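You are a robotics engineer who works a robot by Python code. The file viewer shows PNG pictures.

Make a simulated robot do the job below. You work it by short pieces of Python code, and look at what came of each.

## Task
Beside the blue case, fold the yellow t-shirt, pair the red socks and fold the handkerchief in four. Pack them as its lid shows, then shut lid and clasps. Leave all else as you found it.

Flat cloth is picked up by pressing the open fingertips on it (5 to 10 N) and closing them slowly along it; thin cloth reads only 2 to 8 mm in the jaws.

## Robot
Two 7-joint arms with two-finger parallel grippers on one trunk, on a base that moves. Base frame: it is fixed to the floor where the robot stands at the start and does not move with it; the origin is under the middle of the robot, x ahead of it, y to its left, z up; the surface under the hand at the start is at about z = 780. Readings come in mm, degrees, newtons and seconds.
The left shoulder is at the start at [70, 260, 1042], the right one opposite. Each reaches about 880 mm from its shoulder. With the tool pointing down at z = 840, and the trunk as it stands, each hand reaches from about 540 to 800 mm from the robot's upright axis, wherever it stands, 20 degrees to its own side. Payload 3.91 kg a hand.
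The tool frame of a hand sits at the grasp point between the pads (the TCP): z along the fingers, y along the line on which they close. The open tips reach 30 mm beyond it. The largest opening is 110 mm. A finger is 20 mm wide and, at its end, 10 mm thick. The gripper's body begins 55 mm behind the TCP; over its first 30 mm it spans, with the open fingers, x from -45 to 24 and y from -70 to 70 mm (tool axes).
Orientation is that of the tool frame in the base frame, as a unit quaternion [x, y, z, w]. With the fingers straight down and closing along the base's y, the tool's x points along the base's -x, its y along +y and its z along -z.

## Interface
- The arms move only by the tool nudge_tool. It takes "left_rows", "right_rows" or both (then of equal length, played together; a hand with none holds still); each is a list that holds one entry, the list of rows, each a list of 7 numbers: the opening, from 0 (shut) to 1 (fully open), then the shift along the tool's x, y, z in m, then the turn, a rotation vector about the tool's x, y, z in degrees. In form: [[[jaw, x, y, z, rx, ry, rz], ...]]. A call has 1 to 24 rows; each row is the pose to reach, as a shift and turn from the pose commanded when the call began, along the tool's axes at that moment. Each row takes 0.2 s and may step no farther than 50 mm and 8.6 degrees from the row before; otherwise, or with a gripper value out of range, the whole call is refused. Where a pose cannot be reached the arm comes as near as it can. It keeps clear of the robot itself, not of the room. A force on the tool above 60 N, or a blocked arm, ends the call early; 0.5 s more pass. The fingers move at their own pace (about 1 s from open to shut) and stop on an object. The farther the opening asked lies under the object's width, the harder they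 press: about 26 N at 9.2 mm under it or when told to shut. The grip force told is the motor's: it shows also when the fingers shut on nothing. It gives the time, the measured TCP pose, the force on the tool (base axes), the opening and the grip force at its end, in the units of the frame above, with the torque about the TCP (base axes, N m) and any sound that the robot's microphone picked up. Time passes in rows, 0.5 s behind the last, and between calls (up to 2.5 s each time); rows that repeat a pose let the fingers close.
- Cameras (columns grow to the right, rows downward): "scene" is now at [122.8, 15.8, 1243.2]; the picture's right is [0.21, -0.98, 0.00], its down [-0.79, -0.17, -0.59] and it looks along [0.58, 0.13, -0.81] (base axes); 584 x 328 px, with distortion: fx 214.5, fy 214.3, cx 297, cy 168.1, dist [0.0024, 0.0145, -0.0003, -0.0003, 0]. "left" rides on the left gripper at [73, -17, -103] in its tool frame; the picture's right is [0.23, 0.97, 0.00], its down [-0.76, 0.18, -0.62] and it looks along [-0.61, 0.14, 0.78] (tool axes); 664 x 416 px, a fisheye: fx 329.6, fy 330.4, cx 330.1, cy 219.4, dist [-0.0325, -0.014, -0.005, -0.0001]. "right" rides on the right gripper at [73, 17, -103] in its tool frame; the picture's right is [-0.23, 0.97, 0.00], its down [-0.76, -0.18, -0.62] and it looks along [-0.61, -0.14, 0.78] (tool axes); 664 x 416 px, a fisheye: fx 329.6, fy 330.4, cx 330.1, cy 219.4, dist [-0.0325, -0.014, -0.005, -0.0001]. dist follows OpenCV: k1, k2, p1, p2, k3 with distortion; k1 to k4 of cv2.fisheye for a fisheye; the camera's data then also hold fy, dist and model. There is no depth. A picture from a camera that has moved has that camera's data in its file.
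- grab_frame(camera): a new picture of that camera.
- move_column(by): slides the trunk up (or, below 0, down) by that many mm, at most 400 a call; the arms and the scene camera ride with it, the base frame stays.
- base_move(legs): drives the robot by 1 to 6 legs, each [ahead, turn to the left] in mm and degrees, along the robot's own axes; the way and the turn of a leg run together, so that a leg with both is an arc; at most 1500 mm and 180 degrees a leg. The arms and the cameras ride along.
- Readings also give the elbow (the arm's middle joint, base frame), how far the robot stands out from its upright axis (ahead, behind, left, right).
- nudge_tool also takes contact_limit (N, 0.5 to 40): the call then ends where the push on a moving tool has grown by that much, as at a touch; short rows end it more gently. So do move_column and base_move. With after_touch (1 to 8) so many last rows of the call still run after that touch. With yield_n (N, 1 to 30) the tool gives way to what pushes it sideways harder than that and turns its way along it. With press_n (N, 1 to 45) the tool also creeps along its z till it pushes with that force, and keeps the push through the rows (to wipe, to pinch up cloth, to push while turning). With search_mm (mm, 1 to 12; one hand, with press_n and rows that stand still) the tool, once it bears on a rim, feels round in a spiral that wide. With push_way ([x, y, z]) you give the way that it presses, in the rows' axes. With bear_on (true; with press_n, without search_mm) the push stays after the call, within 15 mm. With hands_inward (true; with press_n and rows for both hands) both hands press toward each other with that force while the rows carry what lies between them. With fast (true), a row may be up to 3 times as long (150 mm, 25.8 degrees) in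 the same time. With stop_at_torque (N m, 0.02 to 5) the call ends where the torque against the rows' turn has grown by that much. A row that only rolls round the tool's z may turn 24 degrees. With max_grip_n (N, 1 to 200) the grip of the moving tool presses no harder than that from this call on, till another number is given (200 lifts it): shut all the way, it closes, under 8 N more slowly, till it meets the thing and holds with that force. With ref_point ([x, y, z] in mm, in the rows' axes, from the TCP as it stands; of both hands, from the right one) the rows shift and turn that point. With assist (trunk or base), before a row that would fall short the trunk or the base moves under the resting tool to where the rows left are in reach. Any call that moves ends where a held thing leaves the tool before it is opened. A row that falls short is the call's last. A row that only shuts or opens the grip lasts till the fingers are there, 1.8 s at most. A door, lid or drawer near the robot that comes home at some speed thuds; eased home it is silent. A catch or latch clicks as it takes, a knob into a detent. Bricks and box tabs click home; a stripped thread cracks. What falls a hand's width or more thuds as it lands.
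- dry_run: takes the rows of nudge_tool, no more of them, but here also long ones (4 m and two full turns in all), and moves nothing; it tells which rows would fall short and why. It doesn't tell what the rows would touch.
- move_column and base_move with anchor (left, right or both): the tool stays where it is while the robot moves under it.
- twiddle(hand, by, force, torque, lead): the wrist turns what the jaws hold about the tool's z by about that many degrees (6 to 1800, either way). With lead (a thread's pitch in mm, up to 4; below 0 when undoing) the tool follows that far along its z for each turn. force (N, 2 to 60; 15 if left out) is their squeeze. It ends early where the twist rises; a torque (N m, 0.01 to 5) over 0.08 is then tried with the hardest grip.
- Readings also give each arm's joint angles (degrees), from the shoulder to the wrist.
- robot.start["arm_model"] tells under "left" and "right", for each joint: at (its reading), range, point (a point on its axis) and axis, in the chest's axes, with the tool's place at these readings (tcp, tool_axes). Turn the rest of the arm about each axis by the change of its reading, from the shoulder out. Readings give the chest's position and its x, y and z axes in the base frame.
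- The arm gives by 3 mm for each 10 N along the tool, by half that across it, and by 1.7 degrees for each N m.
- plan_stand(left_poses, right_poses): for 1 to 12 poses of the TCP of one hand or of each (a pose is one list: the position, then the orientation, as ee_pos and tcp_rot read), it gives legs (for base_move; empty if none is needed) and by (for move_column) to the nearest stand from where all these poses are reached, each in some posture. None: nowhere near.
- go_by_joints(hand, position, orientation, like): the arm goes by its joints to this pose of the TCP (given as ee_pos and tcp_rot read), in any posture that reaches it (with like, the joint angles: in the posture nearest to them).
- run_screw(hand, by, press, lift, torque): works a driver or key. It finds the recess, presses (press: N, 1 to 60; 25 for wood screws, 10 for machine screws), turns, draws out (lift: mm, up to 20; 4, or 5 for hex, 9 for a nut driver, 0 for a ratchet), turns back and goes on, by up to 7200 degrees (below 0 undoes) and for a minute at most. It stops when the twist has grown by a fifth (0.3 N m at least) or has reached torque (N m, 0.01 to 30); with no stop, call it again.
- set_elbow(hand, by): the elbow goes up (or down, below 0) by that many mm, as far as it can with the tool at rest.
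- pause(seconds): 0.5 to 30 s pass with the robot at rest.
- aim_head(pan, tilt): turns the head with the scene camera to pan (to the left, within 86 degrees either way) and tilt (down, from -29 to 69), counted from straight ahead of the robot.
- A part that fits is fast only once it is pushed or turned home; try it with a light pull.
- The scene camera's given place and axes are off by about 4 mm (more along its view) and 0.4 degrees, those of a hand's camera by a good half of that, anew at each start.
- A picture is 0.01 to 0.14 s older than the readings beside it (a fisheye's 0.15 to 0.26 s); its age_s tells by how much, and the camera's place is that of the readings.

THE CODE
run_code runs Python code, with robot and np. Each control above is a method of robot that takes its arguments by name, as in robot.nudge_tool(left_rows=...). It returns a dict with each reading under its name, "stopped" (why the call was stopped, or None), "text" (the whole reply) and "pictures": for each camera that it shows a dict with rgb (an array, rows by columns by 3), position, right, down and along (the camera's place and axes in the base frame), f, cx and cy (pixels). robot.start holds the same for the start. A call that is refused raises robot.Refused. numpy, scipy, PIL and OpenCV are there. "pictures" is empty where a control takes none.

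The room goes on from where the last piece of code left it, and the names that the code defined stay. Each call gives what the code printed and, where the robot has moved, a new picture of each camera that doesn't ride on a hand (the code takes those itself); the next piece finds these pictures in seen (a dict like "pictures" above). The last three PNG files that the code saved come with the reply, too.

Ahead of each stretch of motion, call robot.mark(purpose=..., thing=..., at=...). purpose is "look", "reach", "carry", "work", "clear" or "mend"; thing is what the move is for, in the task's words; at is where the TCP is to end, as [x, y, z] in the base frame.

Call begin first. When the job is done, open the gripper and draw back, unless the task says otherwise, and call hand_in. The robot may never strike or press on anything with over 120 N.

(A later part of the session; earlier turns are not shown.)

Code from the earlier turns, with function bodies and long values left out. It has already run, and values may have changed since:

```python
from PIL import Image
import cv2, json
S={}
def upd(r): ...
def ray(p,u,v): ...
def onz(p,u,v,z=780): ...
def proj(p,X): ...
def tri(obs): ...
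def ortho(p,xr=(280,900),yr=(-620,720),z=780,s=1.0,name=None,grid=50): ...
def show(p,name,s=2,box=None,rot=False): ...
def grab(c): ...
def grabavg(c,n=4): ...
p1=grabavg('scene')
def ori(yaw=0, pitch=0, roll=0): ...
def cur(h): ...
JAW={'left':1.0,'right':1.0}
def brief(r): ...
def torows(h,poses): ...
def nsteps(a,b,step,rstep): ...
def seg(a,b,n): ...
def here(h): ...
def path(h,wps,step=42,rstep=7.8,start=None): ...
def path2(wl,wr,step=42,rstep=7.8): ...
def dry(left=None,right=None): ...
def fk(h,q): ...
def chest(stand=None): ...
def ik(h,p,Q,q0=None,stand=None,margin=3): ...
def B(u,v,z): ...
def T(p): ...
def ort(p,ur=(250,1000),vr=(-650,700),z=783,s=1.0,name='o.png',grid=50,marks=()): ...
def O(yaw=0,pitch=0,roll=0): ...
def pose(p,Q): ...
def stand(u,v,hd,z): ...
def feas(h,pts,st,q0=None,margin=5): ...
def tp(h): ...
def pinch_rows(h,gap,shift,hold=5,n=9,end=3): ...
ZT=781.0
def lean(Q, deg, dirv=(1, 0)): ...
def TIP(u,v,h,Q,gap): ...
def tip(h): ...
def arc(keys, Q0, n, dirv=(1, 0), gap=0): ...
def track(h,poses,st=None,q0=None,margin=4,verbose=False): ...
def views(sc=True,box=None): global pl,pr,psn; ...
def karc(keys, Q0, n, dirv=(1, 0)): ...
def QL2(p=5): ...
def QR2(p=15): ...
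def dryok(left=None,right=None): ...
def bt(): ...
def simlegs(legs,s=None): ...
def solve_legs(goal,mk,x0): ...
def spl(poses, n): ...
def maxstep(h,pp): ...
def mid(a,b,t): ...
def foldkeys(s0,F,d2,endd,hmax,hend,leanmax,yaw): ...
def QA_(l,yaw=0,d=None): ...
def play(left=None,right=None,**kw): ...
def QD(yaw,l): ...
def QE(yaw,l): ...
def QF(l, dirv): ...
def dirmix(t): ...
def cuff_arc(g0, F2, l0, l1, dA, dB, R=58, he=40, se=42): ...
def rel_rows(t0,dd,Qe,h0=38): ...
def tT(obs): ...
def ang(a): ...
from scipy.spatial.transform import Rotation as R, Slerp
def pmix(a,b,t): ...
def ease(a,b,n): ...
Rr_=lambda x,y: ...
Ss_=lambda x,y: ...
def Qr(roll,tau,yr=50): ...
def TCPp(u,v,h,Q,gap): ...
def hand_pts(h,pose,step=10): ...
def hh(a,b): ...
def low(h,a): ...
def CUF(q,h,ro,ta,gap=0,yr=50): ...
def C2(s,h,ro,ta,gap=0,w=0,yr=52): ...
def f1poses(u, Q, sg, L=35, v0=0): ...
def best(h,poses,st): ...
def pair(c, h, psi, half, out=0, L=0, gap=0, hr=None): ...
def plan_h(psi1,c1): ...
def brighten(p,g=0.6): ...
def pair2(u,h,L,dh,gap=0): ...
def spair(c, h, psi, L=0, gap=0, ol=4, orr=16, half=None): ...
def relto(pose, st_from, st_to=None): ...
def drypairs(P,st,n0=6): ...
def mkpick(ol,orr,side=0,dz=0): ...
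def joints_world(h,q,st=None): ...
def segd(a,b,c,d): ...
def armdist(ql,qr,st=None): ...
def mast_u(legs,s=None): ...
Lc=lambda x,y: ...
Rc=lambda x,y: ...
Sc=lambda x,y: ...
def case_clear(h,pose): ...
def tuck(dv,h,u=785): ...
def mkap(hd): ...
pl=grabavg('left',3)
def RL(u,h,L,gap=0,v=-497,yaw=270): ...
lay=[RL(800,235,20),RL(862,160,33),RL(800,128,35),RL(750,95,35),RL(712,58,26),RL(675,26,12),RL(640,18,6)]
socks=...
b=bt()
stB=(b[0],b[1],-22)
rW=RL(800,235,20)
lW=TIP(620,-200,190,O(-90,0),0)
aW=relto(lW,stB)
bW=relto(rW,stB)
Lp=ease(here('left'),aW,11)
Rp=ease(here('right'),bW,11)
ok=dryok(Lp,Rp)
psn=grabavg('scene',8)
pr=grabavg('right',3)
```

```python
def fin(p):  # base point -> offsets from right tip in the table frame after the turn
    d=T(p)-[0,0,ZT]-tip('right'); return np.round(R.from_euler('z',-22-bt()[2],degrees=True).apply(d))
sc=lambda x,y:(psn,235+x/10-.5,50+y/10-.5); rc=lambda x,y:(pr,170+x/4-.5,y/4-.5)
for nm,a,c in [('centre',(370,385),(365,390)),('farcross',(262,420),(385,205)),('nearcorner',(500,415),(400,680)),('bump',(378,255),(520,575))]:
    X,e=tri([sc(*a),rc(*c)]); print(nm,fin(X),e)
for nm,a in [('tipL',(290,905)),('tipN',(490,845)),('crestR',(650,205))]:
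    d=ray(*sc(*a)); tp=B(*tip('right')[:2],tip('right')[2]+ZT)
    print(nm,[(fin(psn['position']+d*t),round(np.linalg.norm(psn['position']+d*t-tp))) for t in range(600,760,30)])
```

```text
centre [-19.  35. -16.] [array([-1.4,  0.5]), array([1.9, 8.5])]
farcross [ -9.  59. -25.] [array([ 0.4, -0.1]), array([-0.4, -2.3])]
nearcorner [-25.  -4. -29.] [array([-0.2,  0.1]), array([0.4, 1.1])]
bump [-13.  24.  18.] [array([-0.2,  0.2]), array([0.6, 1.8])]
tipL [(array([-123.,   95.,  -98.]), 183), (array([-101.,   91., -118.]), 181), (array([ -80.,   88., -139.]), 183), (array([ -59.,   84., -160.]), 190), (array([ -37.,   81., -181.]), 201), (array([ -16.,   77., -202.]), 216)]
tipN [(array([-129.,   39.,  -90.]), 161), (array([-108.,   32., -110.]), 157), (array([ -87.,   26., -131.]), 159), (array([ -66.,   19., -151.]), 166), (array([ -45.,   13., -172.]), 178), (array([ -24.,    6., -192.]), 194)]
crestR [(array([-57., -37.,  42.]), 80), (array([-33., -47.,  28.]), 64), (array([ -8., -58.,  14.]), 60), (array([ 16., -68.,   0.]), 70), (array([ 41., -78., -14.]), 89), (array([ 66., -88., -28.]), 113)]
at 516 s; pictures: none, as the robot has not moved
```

```python
b=bt()
def PB(r,lat,hd): 
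    a=np.radians(hd); return (b[0]+r*np.cos(a)-lat*np.sin(a), b[1]+r*np.sin(a)+lat*np.cos(a))
HD=41
Qa=lean(O(270+58.6+8,0),6,ang(HD+180)); Qb=O(270+58.6+12,0)
way=[here('right'),TIP(*PB(600,0,HD),205,Qa,0),TIP(*PB(545,0,HD),172,Qa,0)]
way2=[way[-1],TIP(*PB(590,0,HD),140,Qb,0),TIP(*PB(650,0,HD),98,Qb,0),TIP(*PB(705,0,HD),55,Qb,0),TIP(*PB(750,0,HD),24,Qb,0)]
Rp=spl(way,8)+spl(way2,14)
print(min(hh(here('left'),x) for x in Rp),min(min(case_clear('right',x)) for x in Rp))
ok=dryok(None,Rp); print(ok)
if ok[0]:
    robot.mark(purpose='mend',thing='handkerchief',at=[round(float(x)) for x in Rp[-1][0]])
    play(None,Rp)
    views()
```

```text
103.92444108224723 217
(False, "right hand would fall short: row 14, 15, 16, 17, 18, 19, 20, 21, 22 (row 14: the arm would meet the robot's body; short by 4.0 mm and 0.0 degrees; no clear posture reache")
at 516 s; pictures: scene
```

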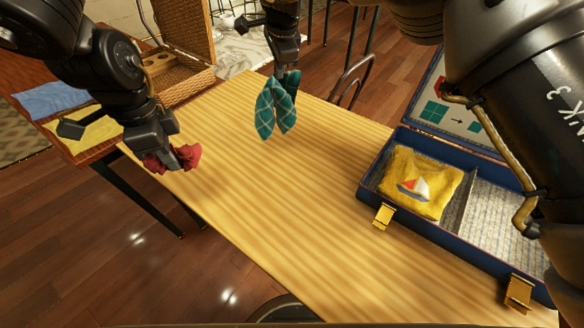

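```python
done=False
for HD,r0,l in [(37,520,4),(35,520,4),(35,505,8),(33,505,8)]:
    Qa=lean(O(270+58.6+4,0),8,ang(HD+180)); Qb=lean(O(270+58.6+6,0),l,ang(HD+200))
    way=[here('right'),TIP(*PB(590,20,HD),205,Qa,0),TIP(*PB(r0,0,HD),172,Qa,0)]
    way2=[way[-1],TIP(*PB(r0+45,0,HD),140,Qb,0),TIP(*PB(r0+105,0,HD),98,Qb,0),TIP(*PB(r0+160,0,HD),55,Qb,0),TIP(*PB(r0+205,0,HD),24,Qb,0)]
    Rp=spl(way,8)+spl(way2,14)
    ok=dryok(None,Rp); print(HD,r0,l,ok,min(hh(here('left'),x) for x in Rp),min(min(case_clear('right',x)) for x in Rp))
    if ok[0]:
        robot.mark(purpose='mend',thing='handkerchief',at=[round(float(x)) for x in Rp[-1][0]])
        play(None,Rp); views(); break
```

```text
37 520 4 (False, 'right hand would fall short: row 19, 20, 21, 22 (row 19: joint 2, 3 at its end (1 is at the shoulder); short by 8.0 mm and 0.0 degrees; the last pose is in reach with the') 129.7034557689739 177
35 520 4 (False, 'right hand would fall short: row 20, 21, 22 (row 20: joint 3 at its end (1 is at the shoulder); short by 12.0 mm and 0.0 degrees; another posture of the arm reaches the l') 145.89772817966465 164
35 505 8 (True, '') 139.96603588015174 150
t=520.9 stopped=None
 left p=[278.5, 223.4, 1000.3] q=[0.185, 0.983, 0.002, 0.001] F=[-0.4, -0.1, -0.1] gap=12.8 grip=25.4 J=[128.3, 39.0, -113.9, 130.0, -72.3, 22.9, 110.4]
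 right p=[681.5, 239.2, 835.4] q=[0.136, 0.988, 0.066, 0.02] F=[-0.2, -0.5, -0.2] gap=1.8 grip=26.3 J=[92.9, -19.0, -146.8, 25.9, -49.9, 45.9, -142.5]
  >right joints allow a turn about the tool's z of: [320.0, -20.0]
at 521 s; pictures: scene, left.png, right.png, scene.png
```

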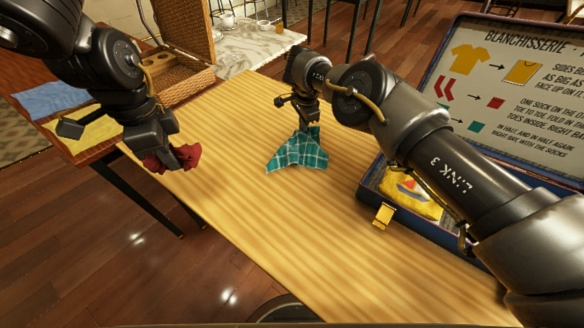

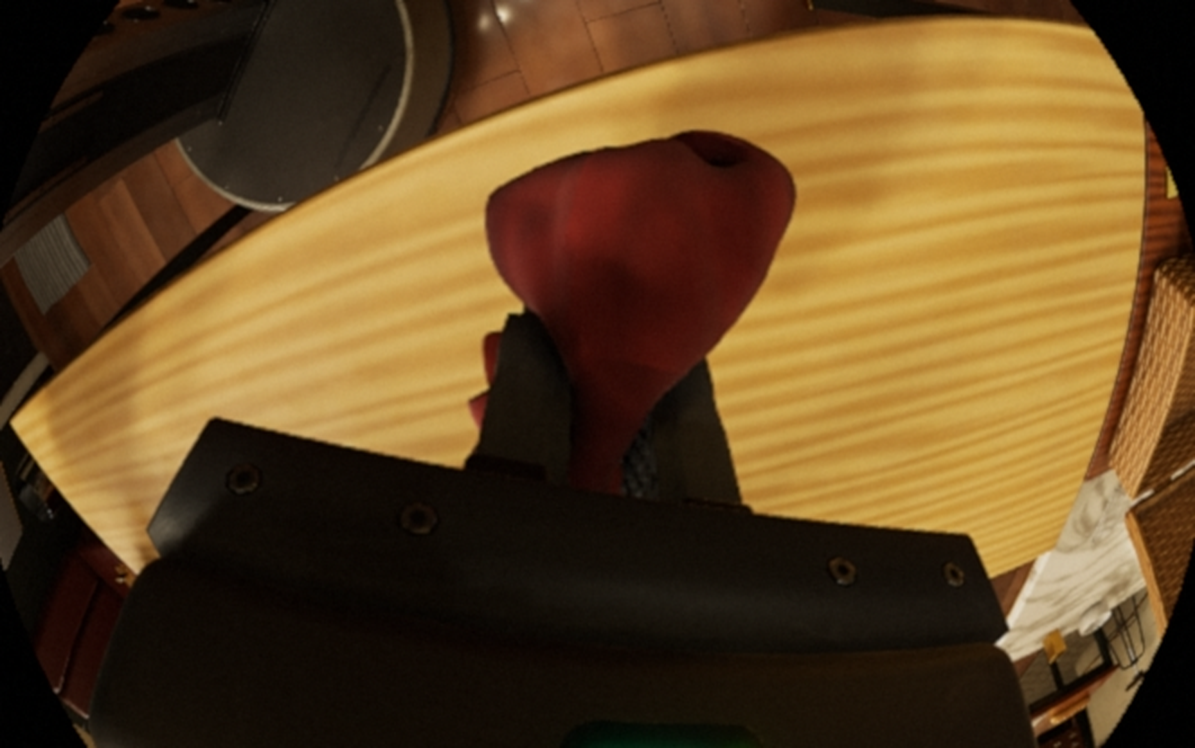

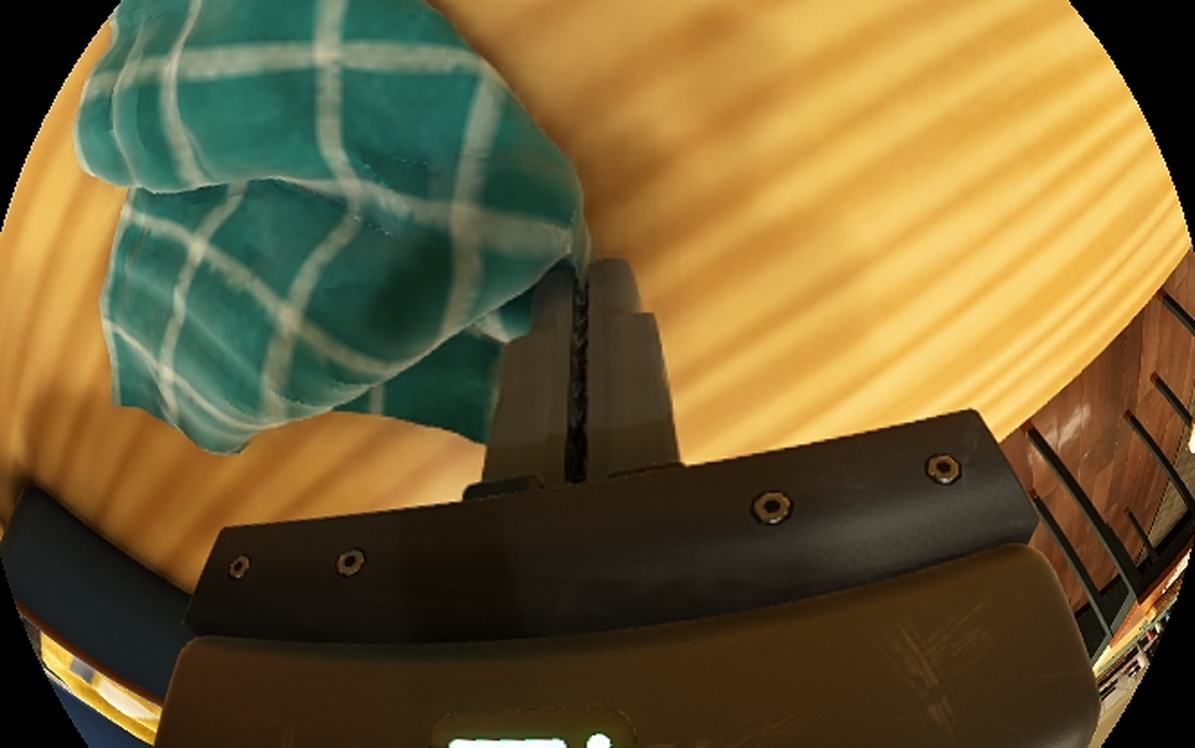

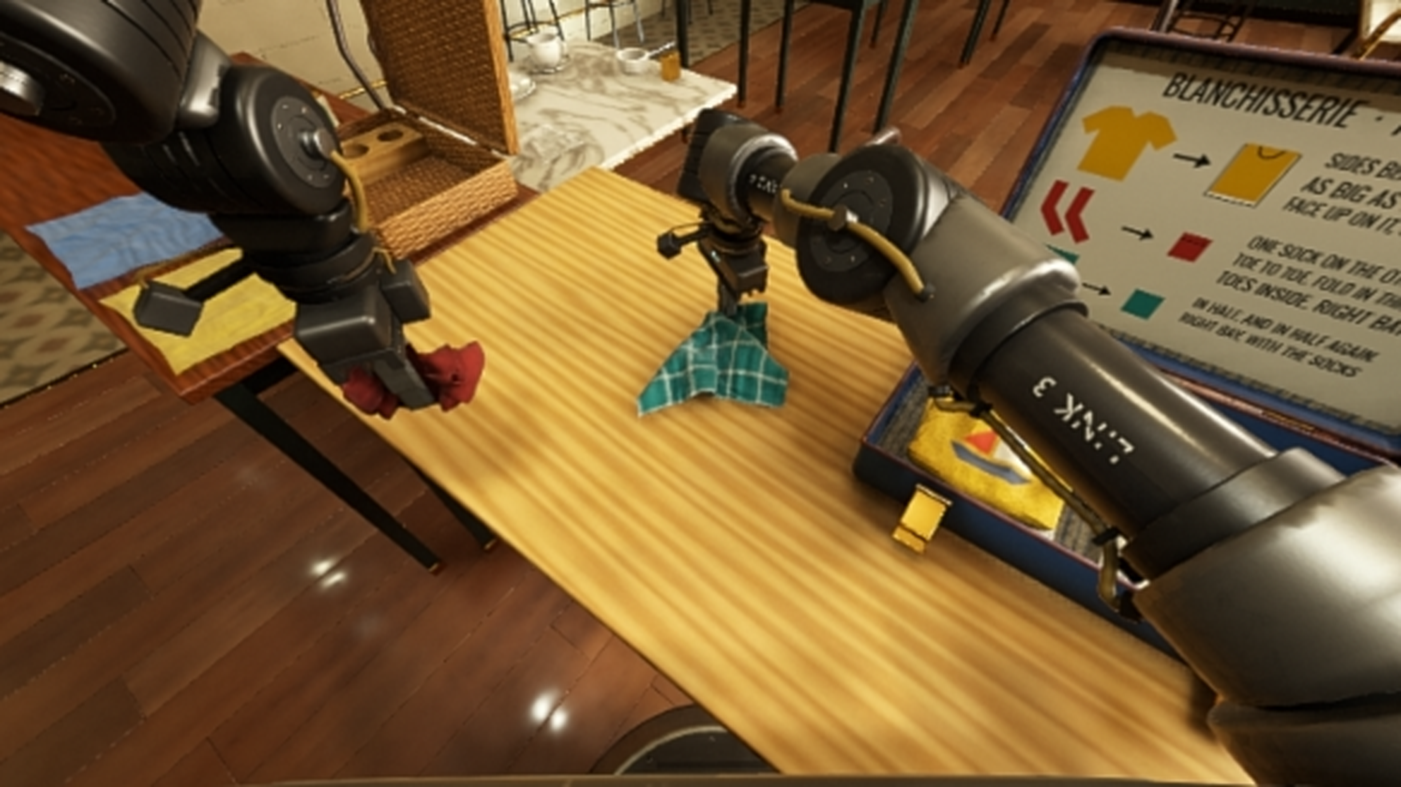

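```python
psn=grabavg('scene',8)
ort(psn,(440,860),(-160,280),783,2.4,'o.png',50)
show(psn,'scene.png',10,box=(250,105,345,185))
print(T(S['right_elbow'])-[0,0,ZT],S['chest position'],tip('right'))
```

```text
[ 544.8 -129.6  342. ] [179.7, -256.7, 1130.9] [715.  120.6  24.7]
at 521 s; pictures: o.png, scene.png
```

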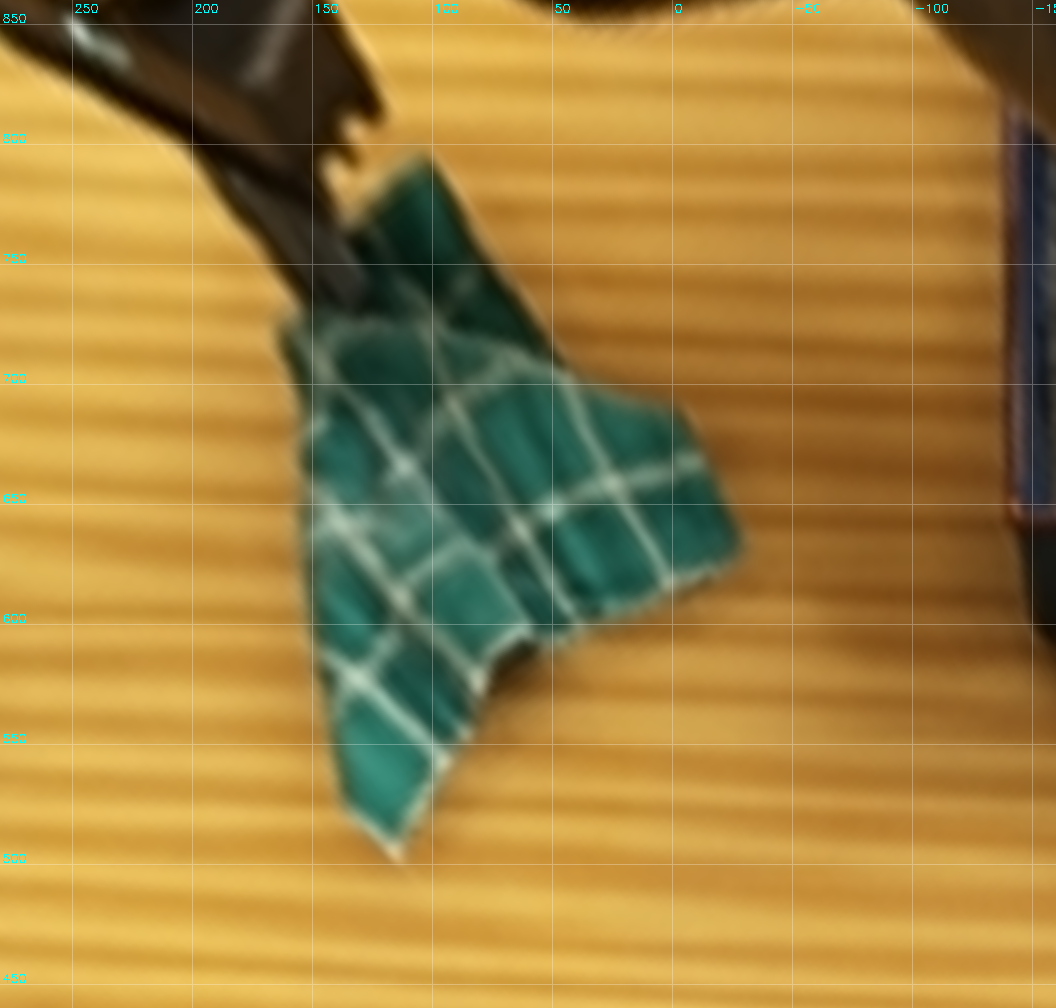

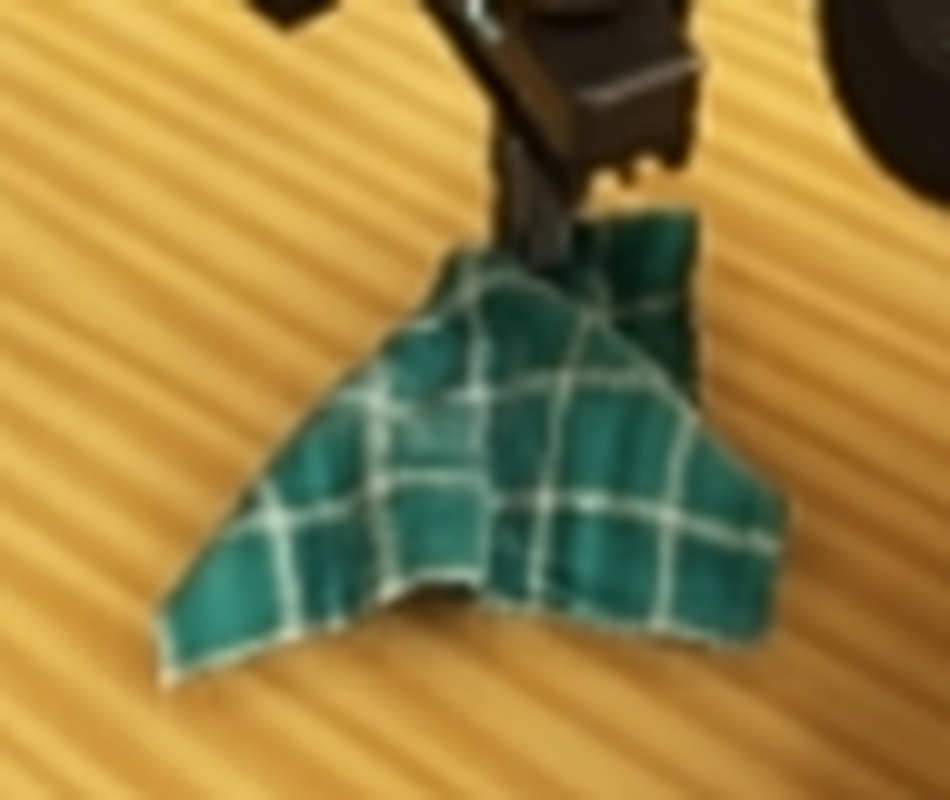

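```python
b=bt(); stB=(b[0],b[1],-15.5)
p,Q=cur('right'); t=tip('right')
r1=TIP(t[0]+4,t[1]+2,t[2]-2,Q,20); r2=TIP(t[0]+8,t[1]+4,t[2]+5,Q,30); r3=TIP(t[0]+4,t[1]-2,t[2]+70,Q,40)
bW=relto(TIP(450,-575,235,O(255,0),46),stB)
mid=pmix(r3,bW,0.45); mid=(mid[0]+[0,0,45],mid[1],mid[2])
Rp=[pmix(here('right'),r1,0.5),r1,r2]+spl([r2,r3,mid,bW],13)
print(T(bW[0]),min(hh(here('left'),x) for x in Rp),min(min(case_clear('right',x)) for x in Rp))
ok=dryok(None,Rp); print(ok)
if ok[0]:
    robot.mark(purpose='clear',thing='handkerchief',at=[round(float(x)) for x in bW[0]])
    play(None,Rp)
    psn=grabavg('scene',8); psH=psn
    ort(psn,(440,860),(-160,280),783,2.4,'o.png',50)
    print(T(S['right_elbow'])-[0,0,ZT])
```

```text
[ 556.7 -214.6 1046. ] 240.52636388492525 139
(False, 'right hand would fall short: row 1, 2, 3, 4, 5 (row 1: joint 3 at its end (1 is at the shoulder); short by 3.0 mm and 0.0 degrees; another posture of the arm reaches the ')
at 521 s; pictures: scene
```

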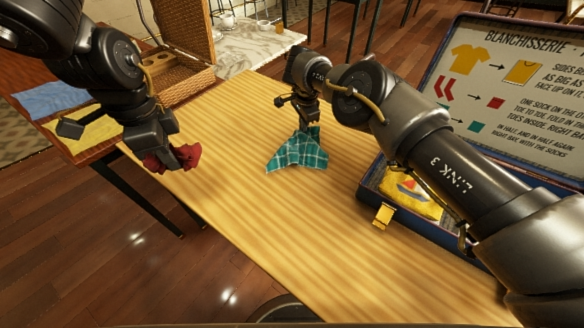

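```python
r1=TIP(t[0],t[1],t[2],Q,20); r2=TIP(t[0],t[1]-1,t[2]+6,Q,30); r3=TIP(t[0]-4,t[1]-10,t[2]+70,Q,40)
mid=pmix(r3,bW,0.45); mid=(mid[0]+[0,0,45],mid[1],mid[2])
Rp=[pmix(here('right'),r1,0.6),r1,r2]+spl([r2,r3,mid,bW],13)
ok=dryok(None,Rp); print(ok)
if ok[0]:
    robot.mark(purpose='clear',thing='handkerchief',at=[round(float(x)) for x in bW[0]])
    play(None,Rp)
    psn=grabavg('scene',8); psH=psn
    ort(psn,(440,860),(-160,280),783,2.4,'o.png',50)
    print(T(S['right_elbow'])-[0,0,ZT])
```

```text
(True, '')
t=526.1 stopped=None
 left p=[278.5, 223.7, 1000.1] q=[0.185, 0.983, 0.002, 0.001] F=[-0.2, -0.2, -0.3] gap=12.8 grip=25.8 J=[128.1, 39.0, -114.0, 130.1, -72.3, 22.6, 110.5]
 right p=[586.7, -114.1, 1046.0] q=[0.363, 0.932, -0.002, 0.003] F=[0.1, -0.2, -0.1] gap=46.0 grip=0.1 J=[134.8, 30.8, -109.1, 133.3, -67.4, 31.2, -78.6]
  >right joints allow a turn about the tool's z of: [250.0, -90.0]
[ 643.6 -438.4  584. ]
at 526 s; pictures: scene, o.png
```

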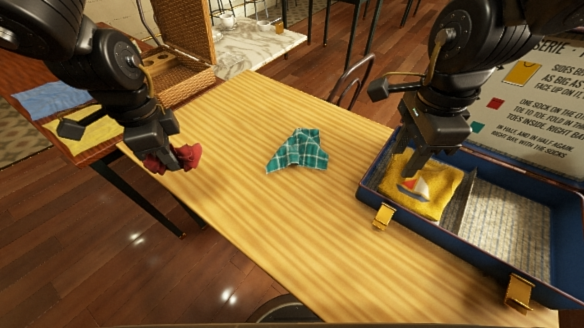

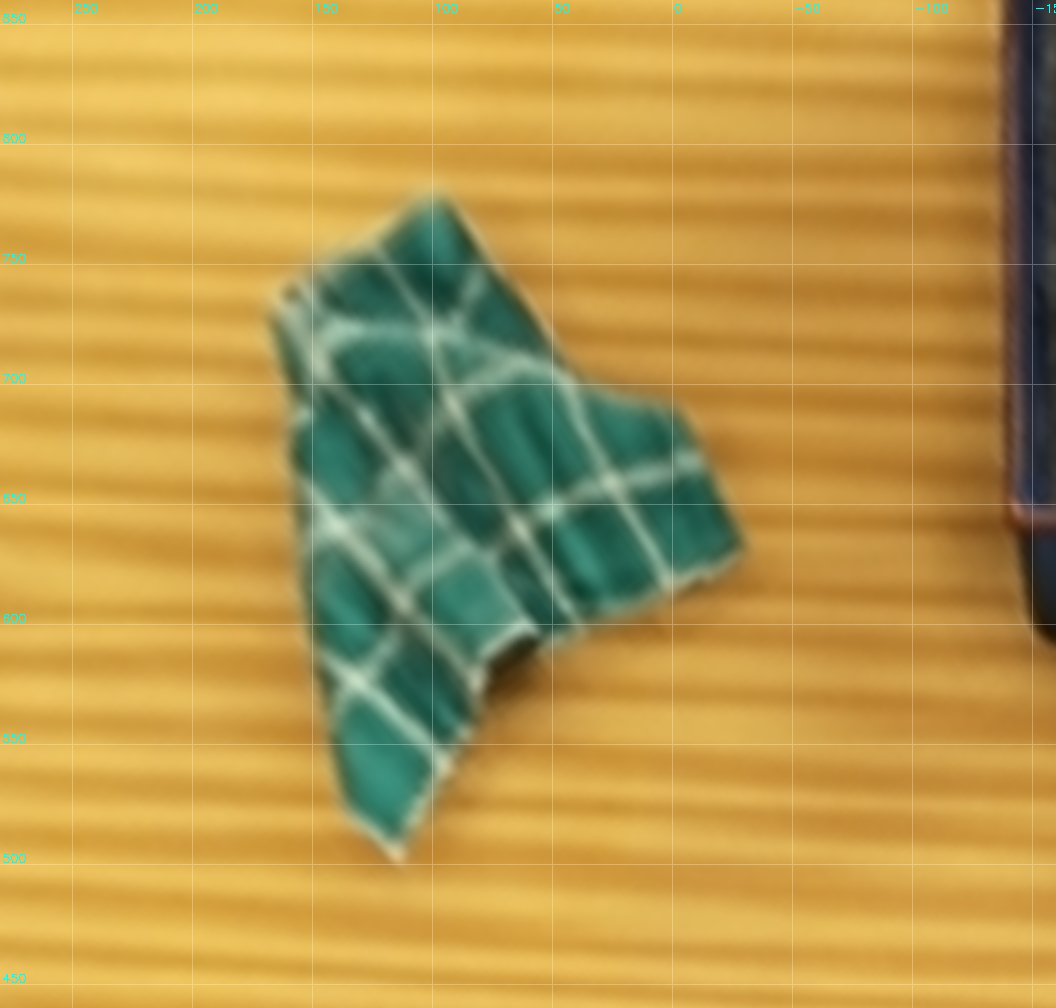

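```python
cands=[(k,v) for k,v in list(globals().items()) if isinstance(v,dict) and 'rgb' in v and v['rgb'].shape[1]==584]
for k,v in cands:
    a=T(v['along']); print(k,np.round(T(v['position'])),round(np.degrees(np.arctan2(a[1],a[0]))),round(np.degrees(np.arcsin(-a[2]))))
```

```text
p1 [ 134.  -48. 1286.] -25 25
p2 [ 134.  -47. 1286.] -25 25
p3 [ 109.   45. 1250.] 42 48
ps [ 234. -209. 1334.] 37 52
p4 [ 115.  253. 1332.] 11 55
psn [ 234. -209. 1335.] 37 52
psH [ 234. -209. 1335.] 37 52
at 526 s; pictures: none, as the robot has not moved
```

```python
im=cv2.resize(p1['rgb'],None,fx=2.4,fy=2.4,interpolation=cv2.INTER_CUBIC)
for hd in (0,-8,-15.5):
    e=relto((np.array(S['right_elbow']),R.identity(),0),bt(),(b[0],b[1],hd))[0]
    print(np.round(T(e)))
for u in range(200,1000,100):
    for v in (-605,-800,-900):
        x=proj(p1,B(u,v,ZT))*2.4
        if np.all(np.isfinite(x)) and abs(x).max()<3000: cv2.circle(im,(int(x[0]),int(x[1])),4,(255,0,255),-1); cv2.putText(im,'%d,%d'%(u,v),(int(x[0])+4,int(x[1])),0,0.35,(0,255,255))
Image.fromarray(im).save('o.png')
```

```text
[ 452. -712. 1365.]
[ 390. -752. 1365.]
[ 327. -781. 1365.]
at 526 s; pictures: o.png
```

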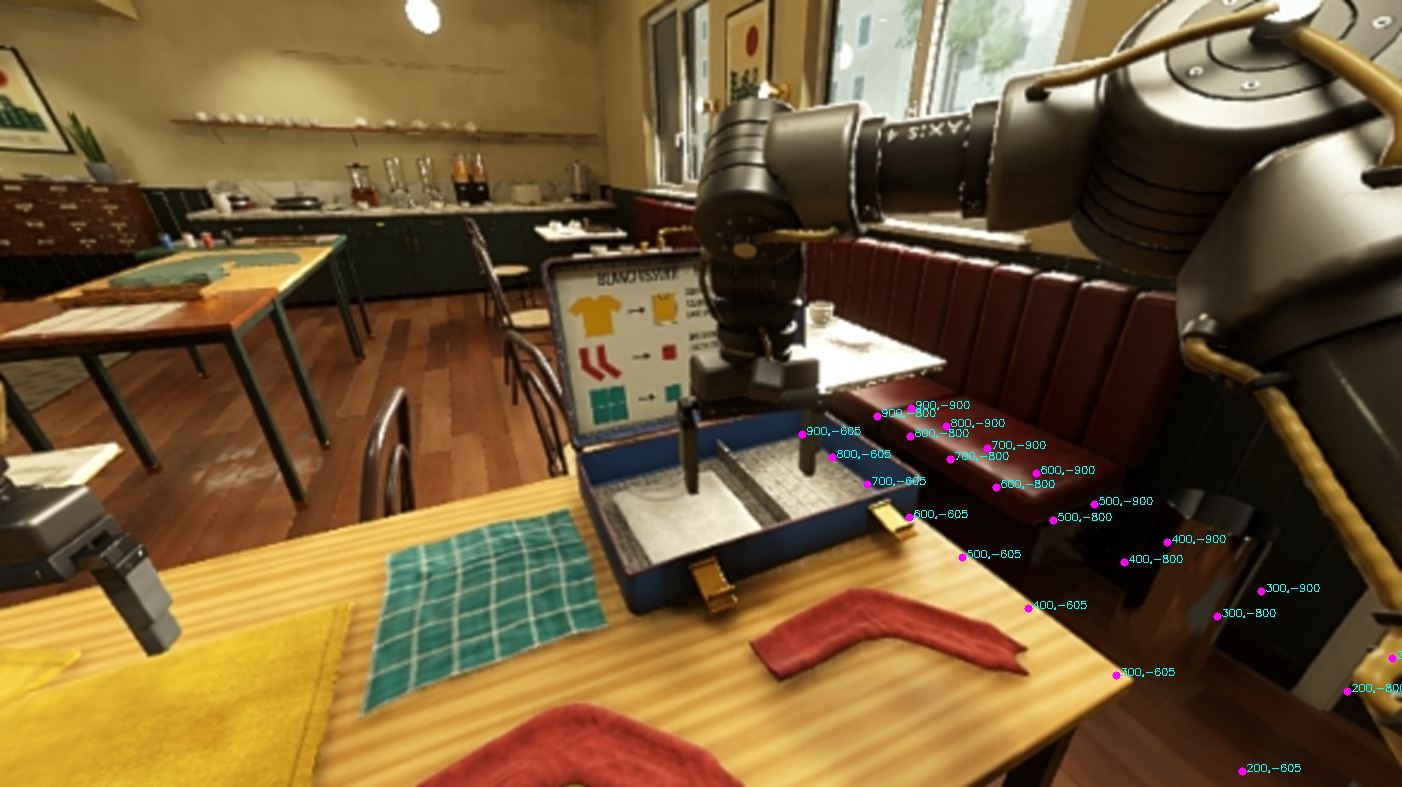

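```python
aT=relto(here('left'),bt(),(b[0],b[1],-15.5))
robot.mark(purpose='carry',thing='red socks',at=[round(float(x)) for x in aT[0]])
r=upd(robot.base_move(legs=[[0,-15.5-bt()[2]]])); brief(r); print(bt(),tip('left'),tip('right'))
views()
```

```text
t=534.3 stopped=None
 left p=[618.8, -36.8, 1000.1] q=[0.596, 0.803, 0.001, 0.003] F=[-0.1, -0.1, -0.4] gap=12.3 grip=25.6 J=[128.1, 39.1, -113.9, 130.0, -72.3, 22.6, 110.5]
 right p=[542.8, -488.1, 1047.2] q=[0.734, 0.679, -0.004, 0.002] F=[-0.6, -0.1, 0.0] gap=46.0 grip=0.1 J=[134.9, 30.9, -109.0, 133.4, -67.4, 31.3, -78.7]
[ 132.9 -282.3  -15.3] [ 603.2 -143.8  189.1] [ 449.7 -575.2  236.2]
at 535 s; pictures: scene, left.png, right.png, scene.png
```

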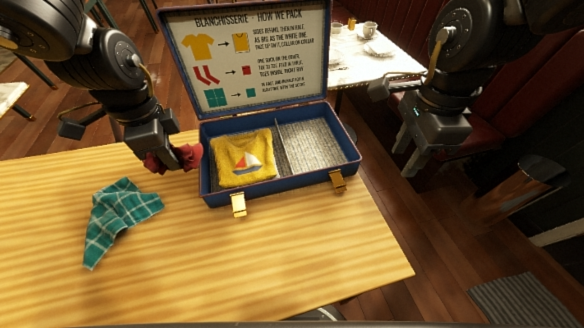

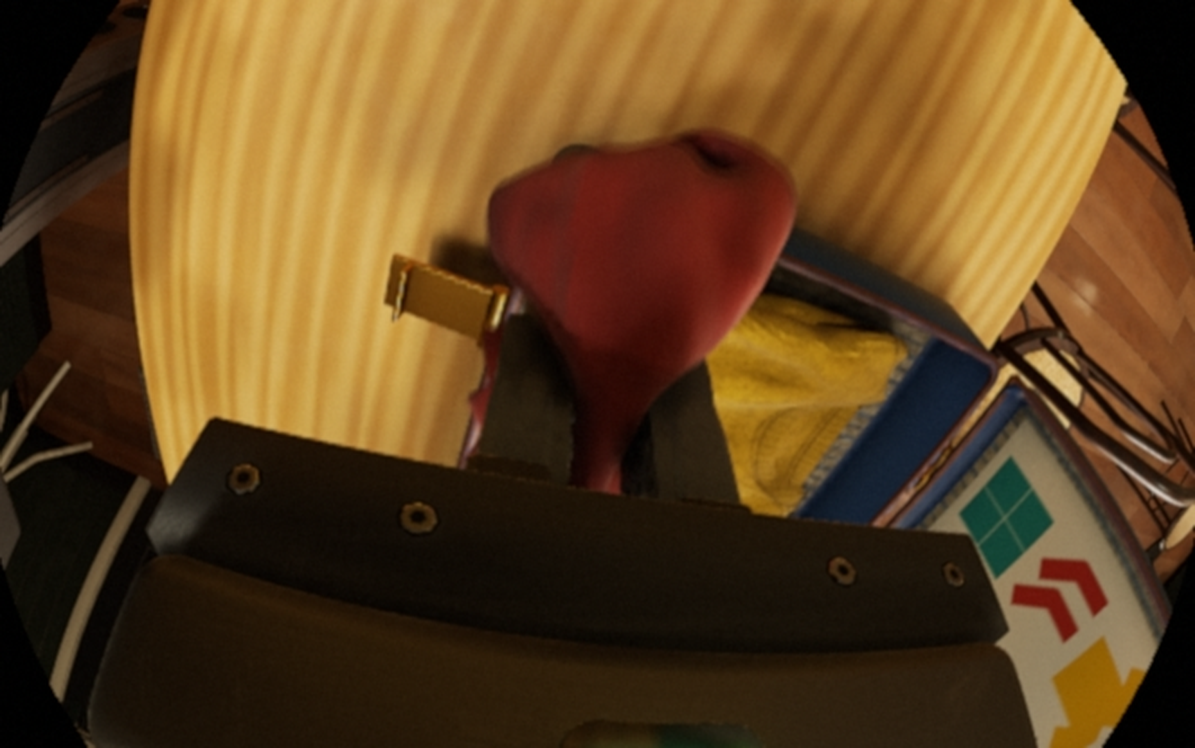

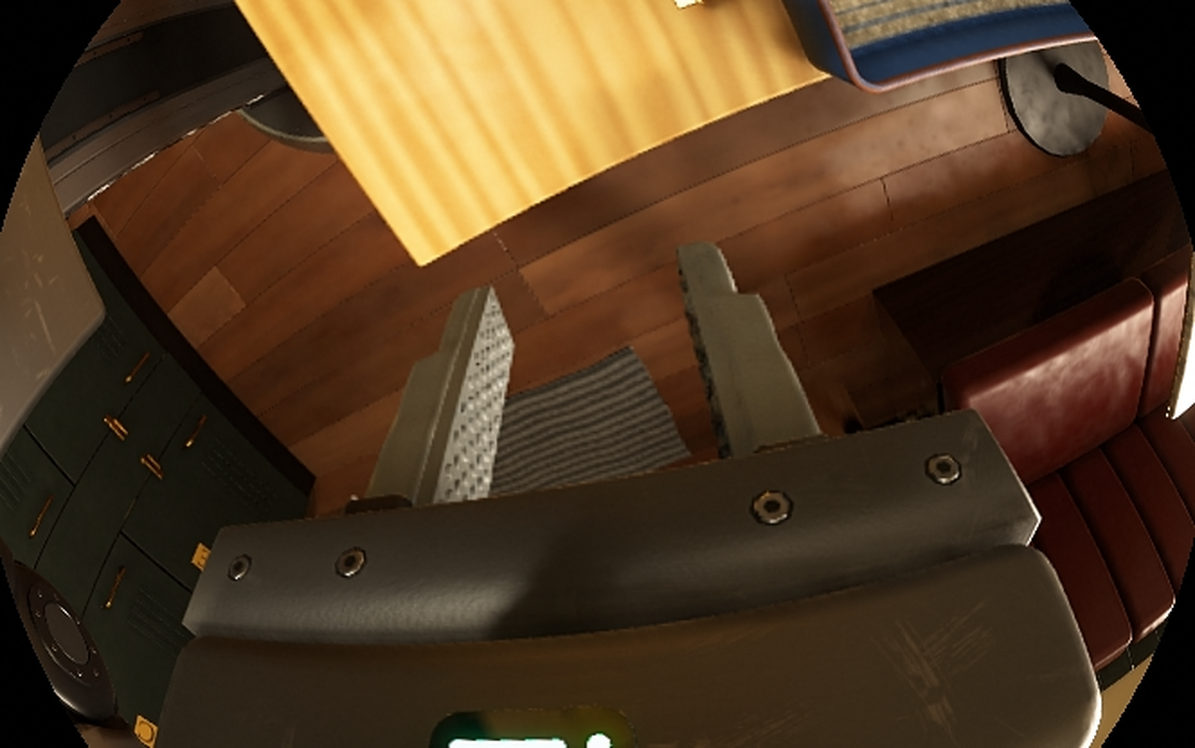

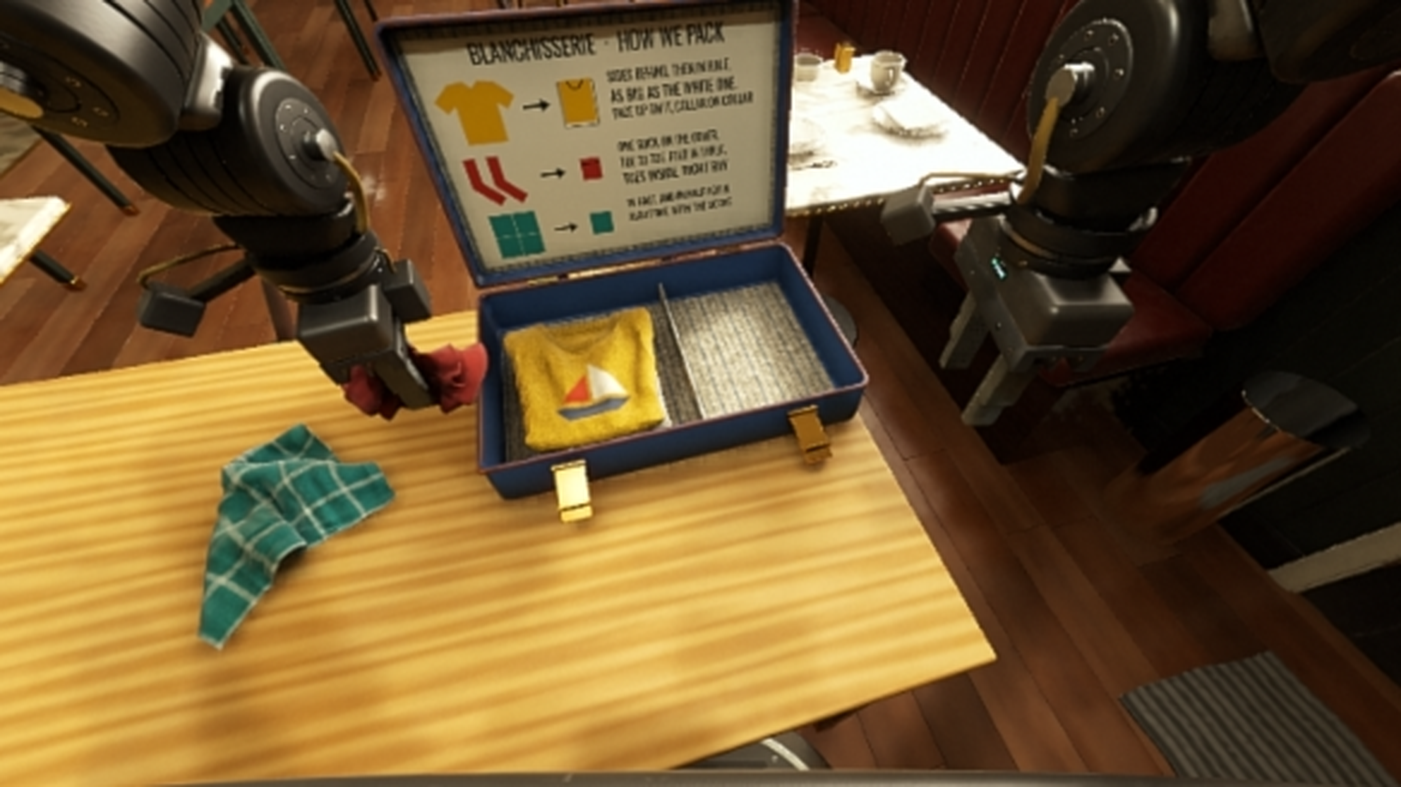

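```python
psC=grabavg('scene',10); pC_bt=bt()
ort(psC,(480,930),(-650,-100),ZT+80,2.2,'o.png',50,marks=[(583,-145),(583,-602),(892,-145),(892,-602)])
t=tip('left')
for dz in (0,15,30):
    print(dz,[np.round(T(onz(pl,x/1.8,y/1.8,ZT+t[2]+dz))[:2]-t[:2]) for x,y in [(490,215),(797,190),(700,130),(560,155)]])
print(T(cur('left')[1].apply([1,0,0])))
```

```text
0 [array([-32.,  13.]), array([34., 46.]), array([ 6., 50.]), array([-21.,  33.])]
15 [array([-32.,  20.]), array([27., 49.]), array([ 2., 52.]), array([-22.,  37.])]
30 [array([-31.,  26.]), array([20., 52.]), array([-1., 54.]), array([-22.,  41.])]
[-0.1  1.  -0. ]
at 535 s; pictures: o.png
```

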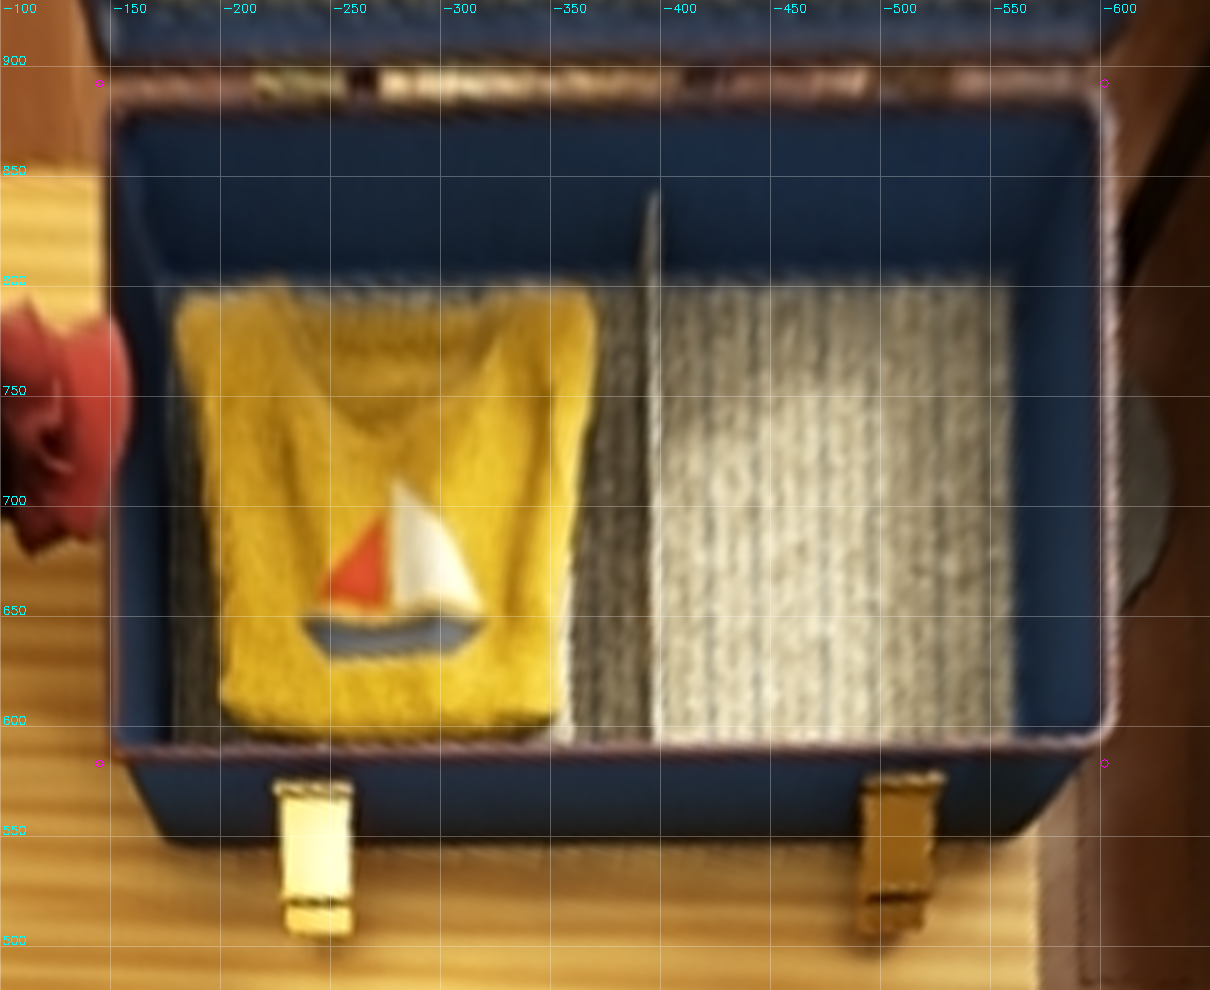

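```python
Qs=O(-90,0)
way=[here('left'),TIP(635,-330,185,Qs,0),TIP(647,-470,160,Qs,0),TIP(647,-497,95,Qs,0),TIP(647,-497,30,Qs,0)]
Lp=spl(way,16)+[TIP(647,-497,h,Qs,0) for h in (20,13,9)]
print([round(hh(x,here('right'))) for x in Lp],[case_clear('left',x)[0] for x in Lp])
ok=dryok(Lp,None); print(ok)
if ok[0]:
    robot.mark(purpose='carry',thing='red socks',at=[round(float(x)) for x in Lp[-1][0]])
    play(Lp,None); print(tip('left')); views()
```

```text
[255, 214, 175, 142, 113, 96, 97, 88, 90, 98, 99, 102, 103, 106, 111, 119, 124, 128, 131] [109, 109, 110, 109, 108, 104, 98, 91, 80, 67, 54, 46, 43, 41, 39, 35, 25, 18, 14]
(True, '')
t=539.2 stopped=None
 left p=[724.4, -378.2, 820.0] q=[0.643, 0.766, -0.001, 0.001] F=[-0.1, -0.1, 0.0] gap=12.2 grip=25.9 J=[98.3, -18.0, -122.0, 59.6, -62.9, 23.7, 96.4]
 right p=[542.9, -489.5, 1046.9] q=[0.734, 0.679, -0.003, 0.002] F=[-0.4, -0.3, 0.0] gap=46.0 grip=0.0 J=[135.1, 30.9, -108.9, 133.3, -67.5, 31.6, -78.8]
  >left joints allow a turn about the tool's z of: [110.0, -90.0]
[ 647.7 -498.3    9. ]
at 539 s; pictures: scene, left.png, right.png, scene.png
```

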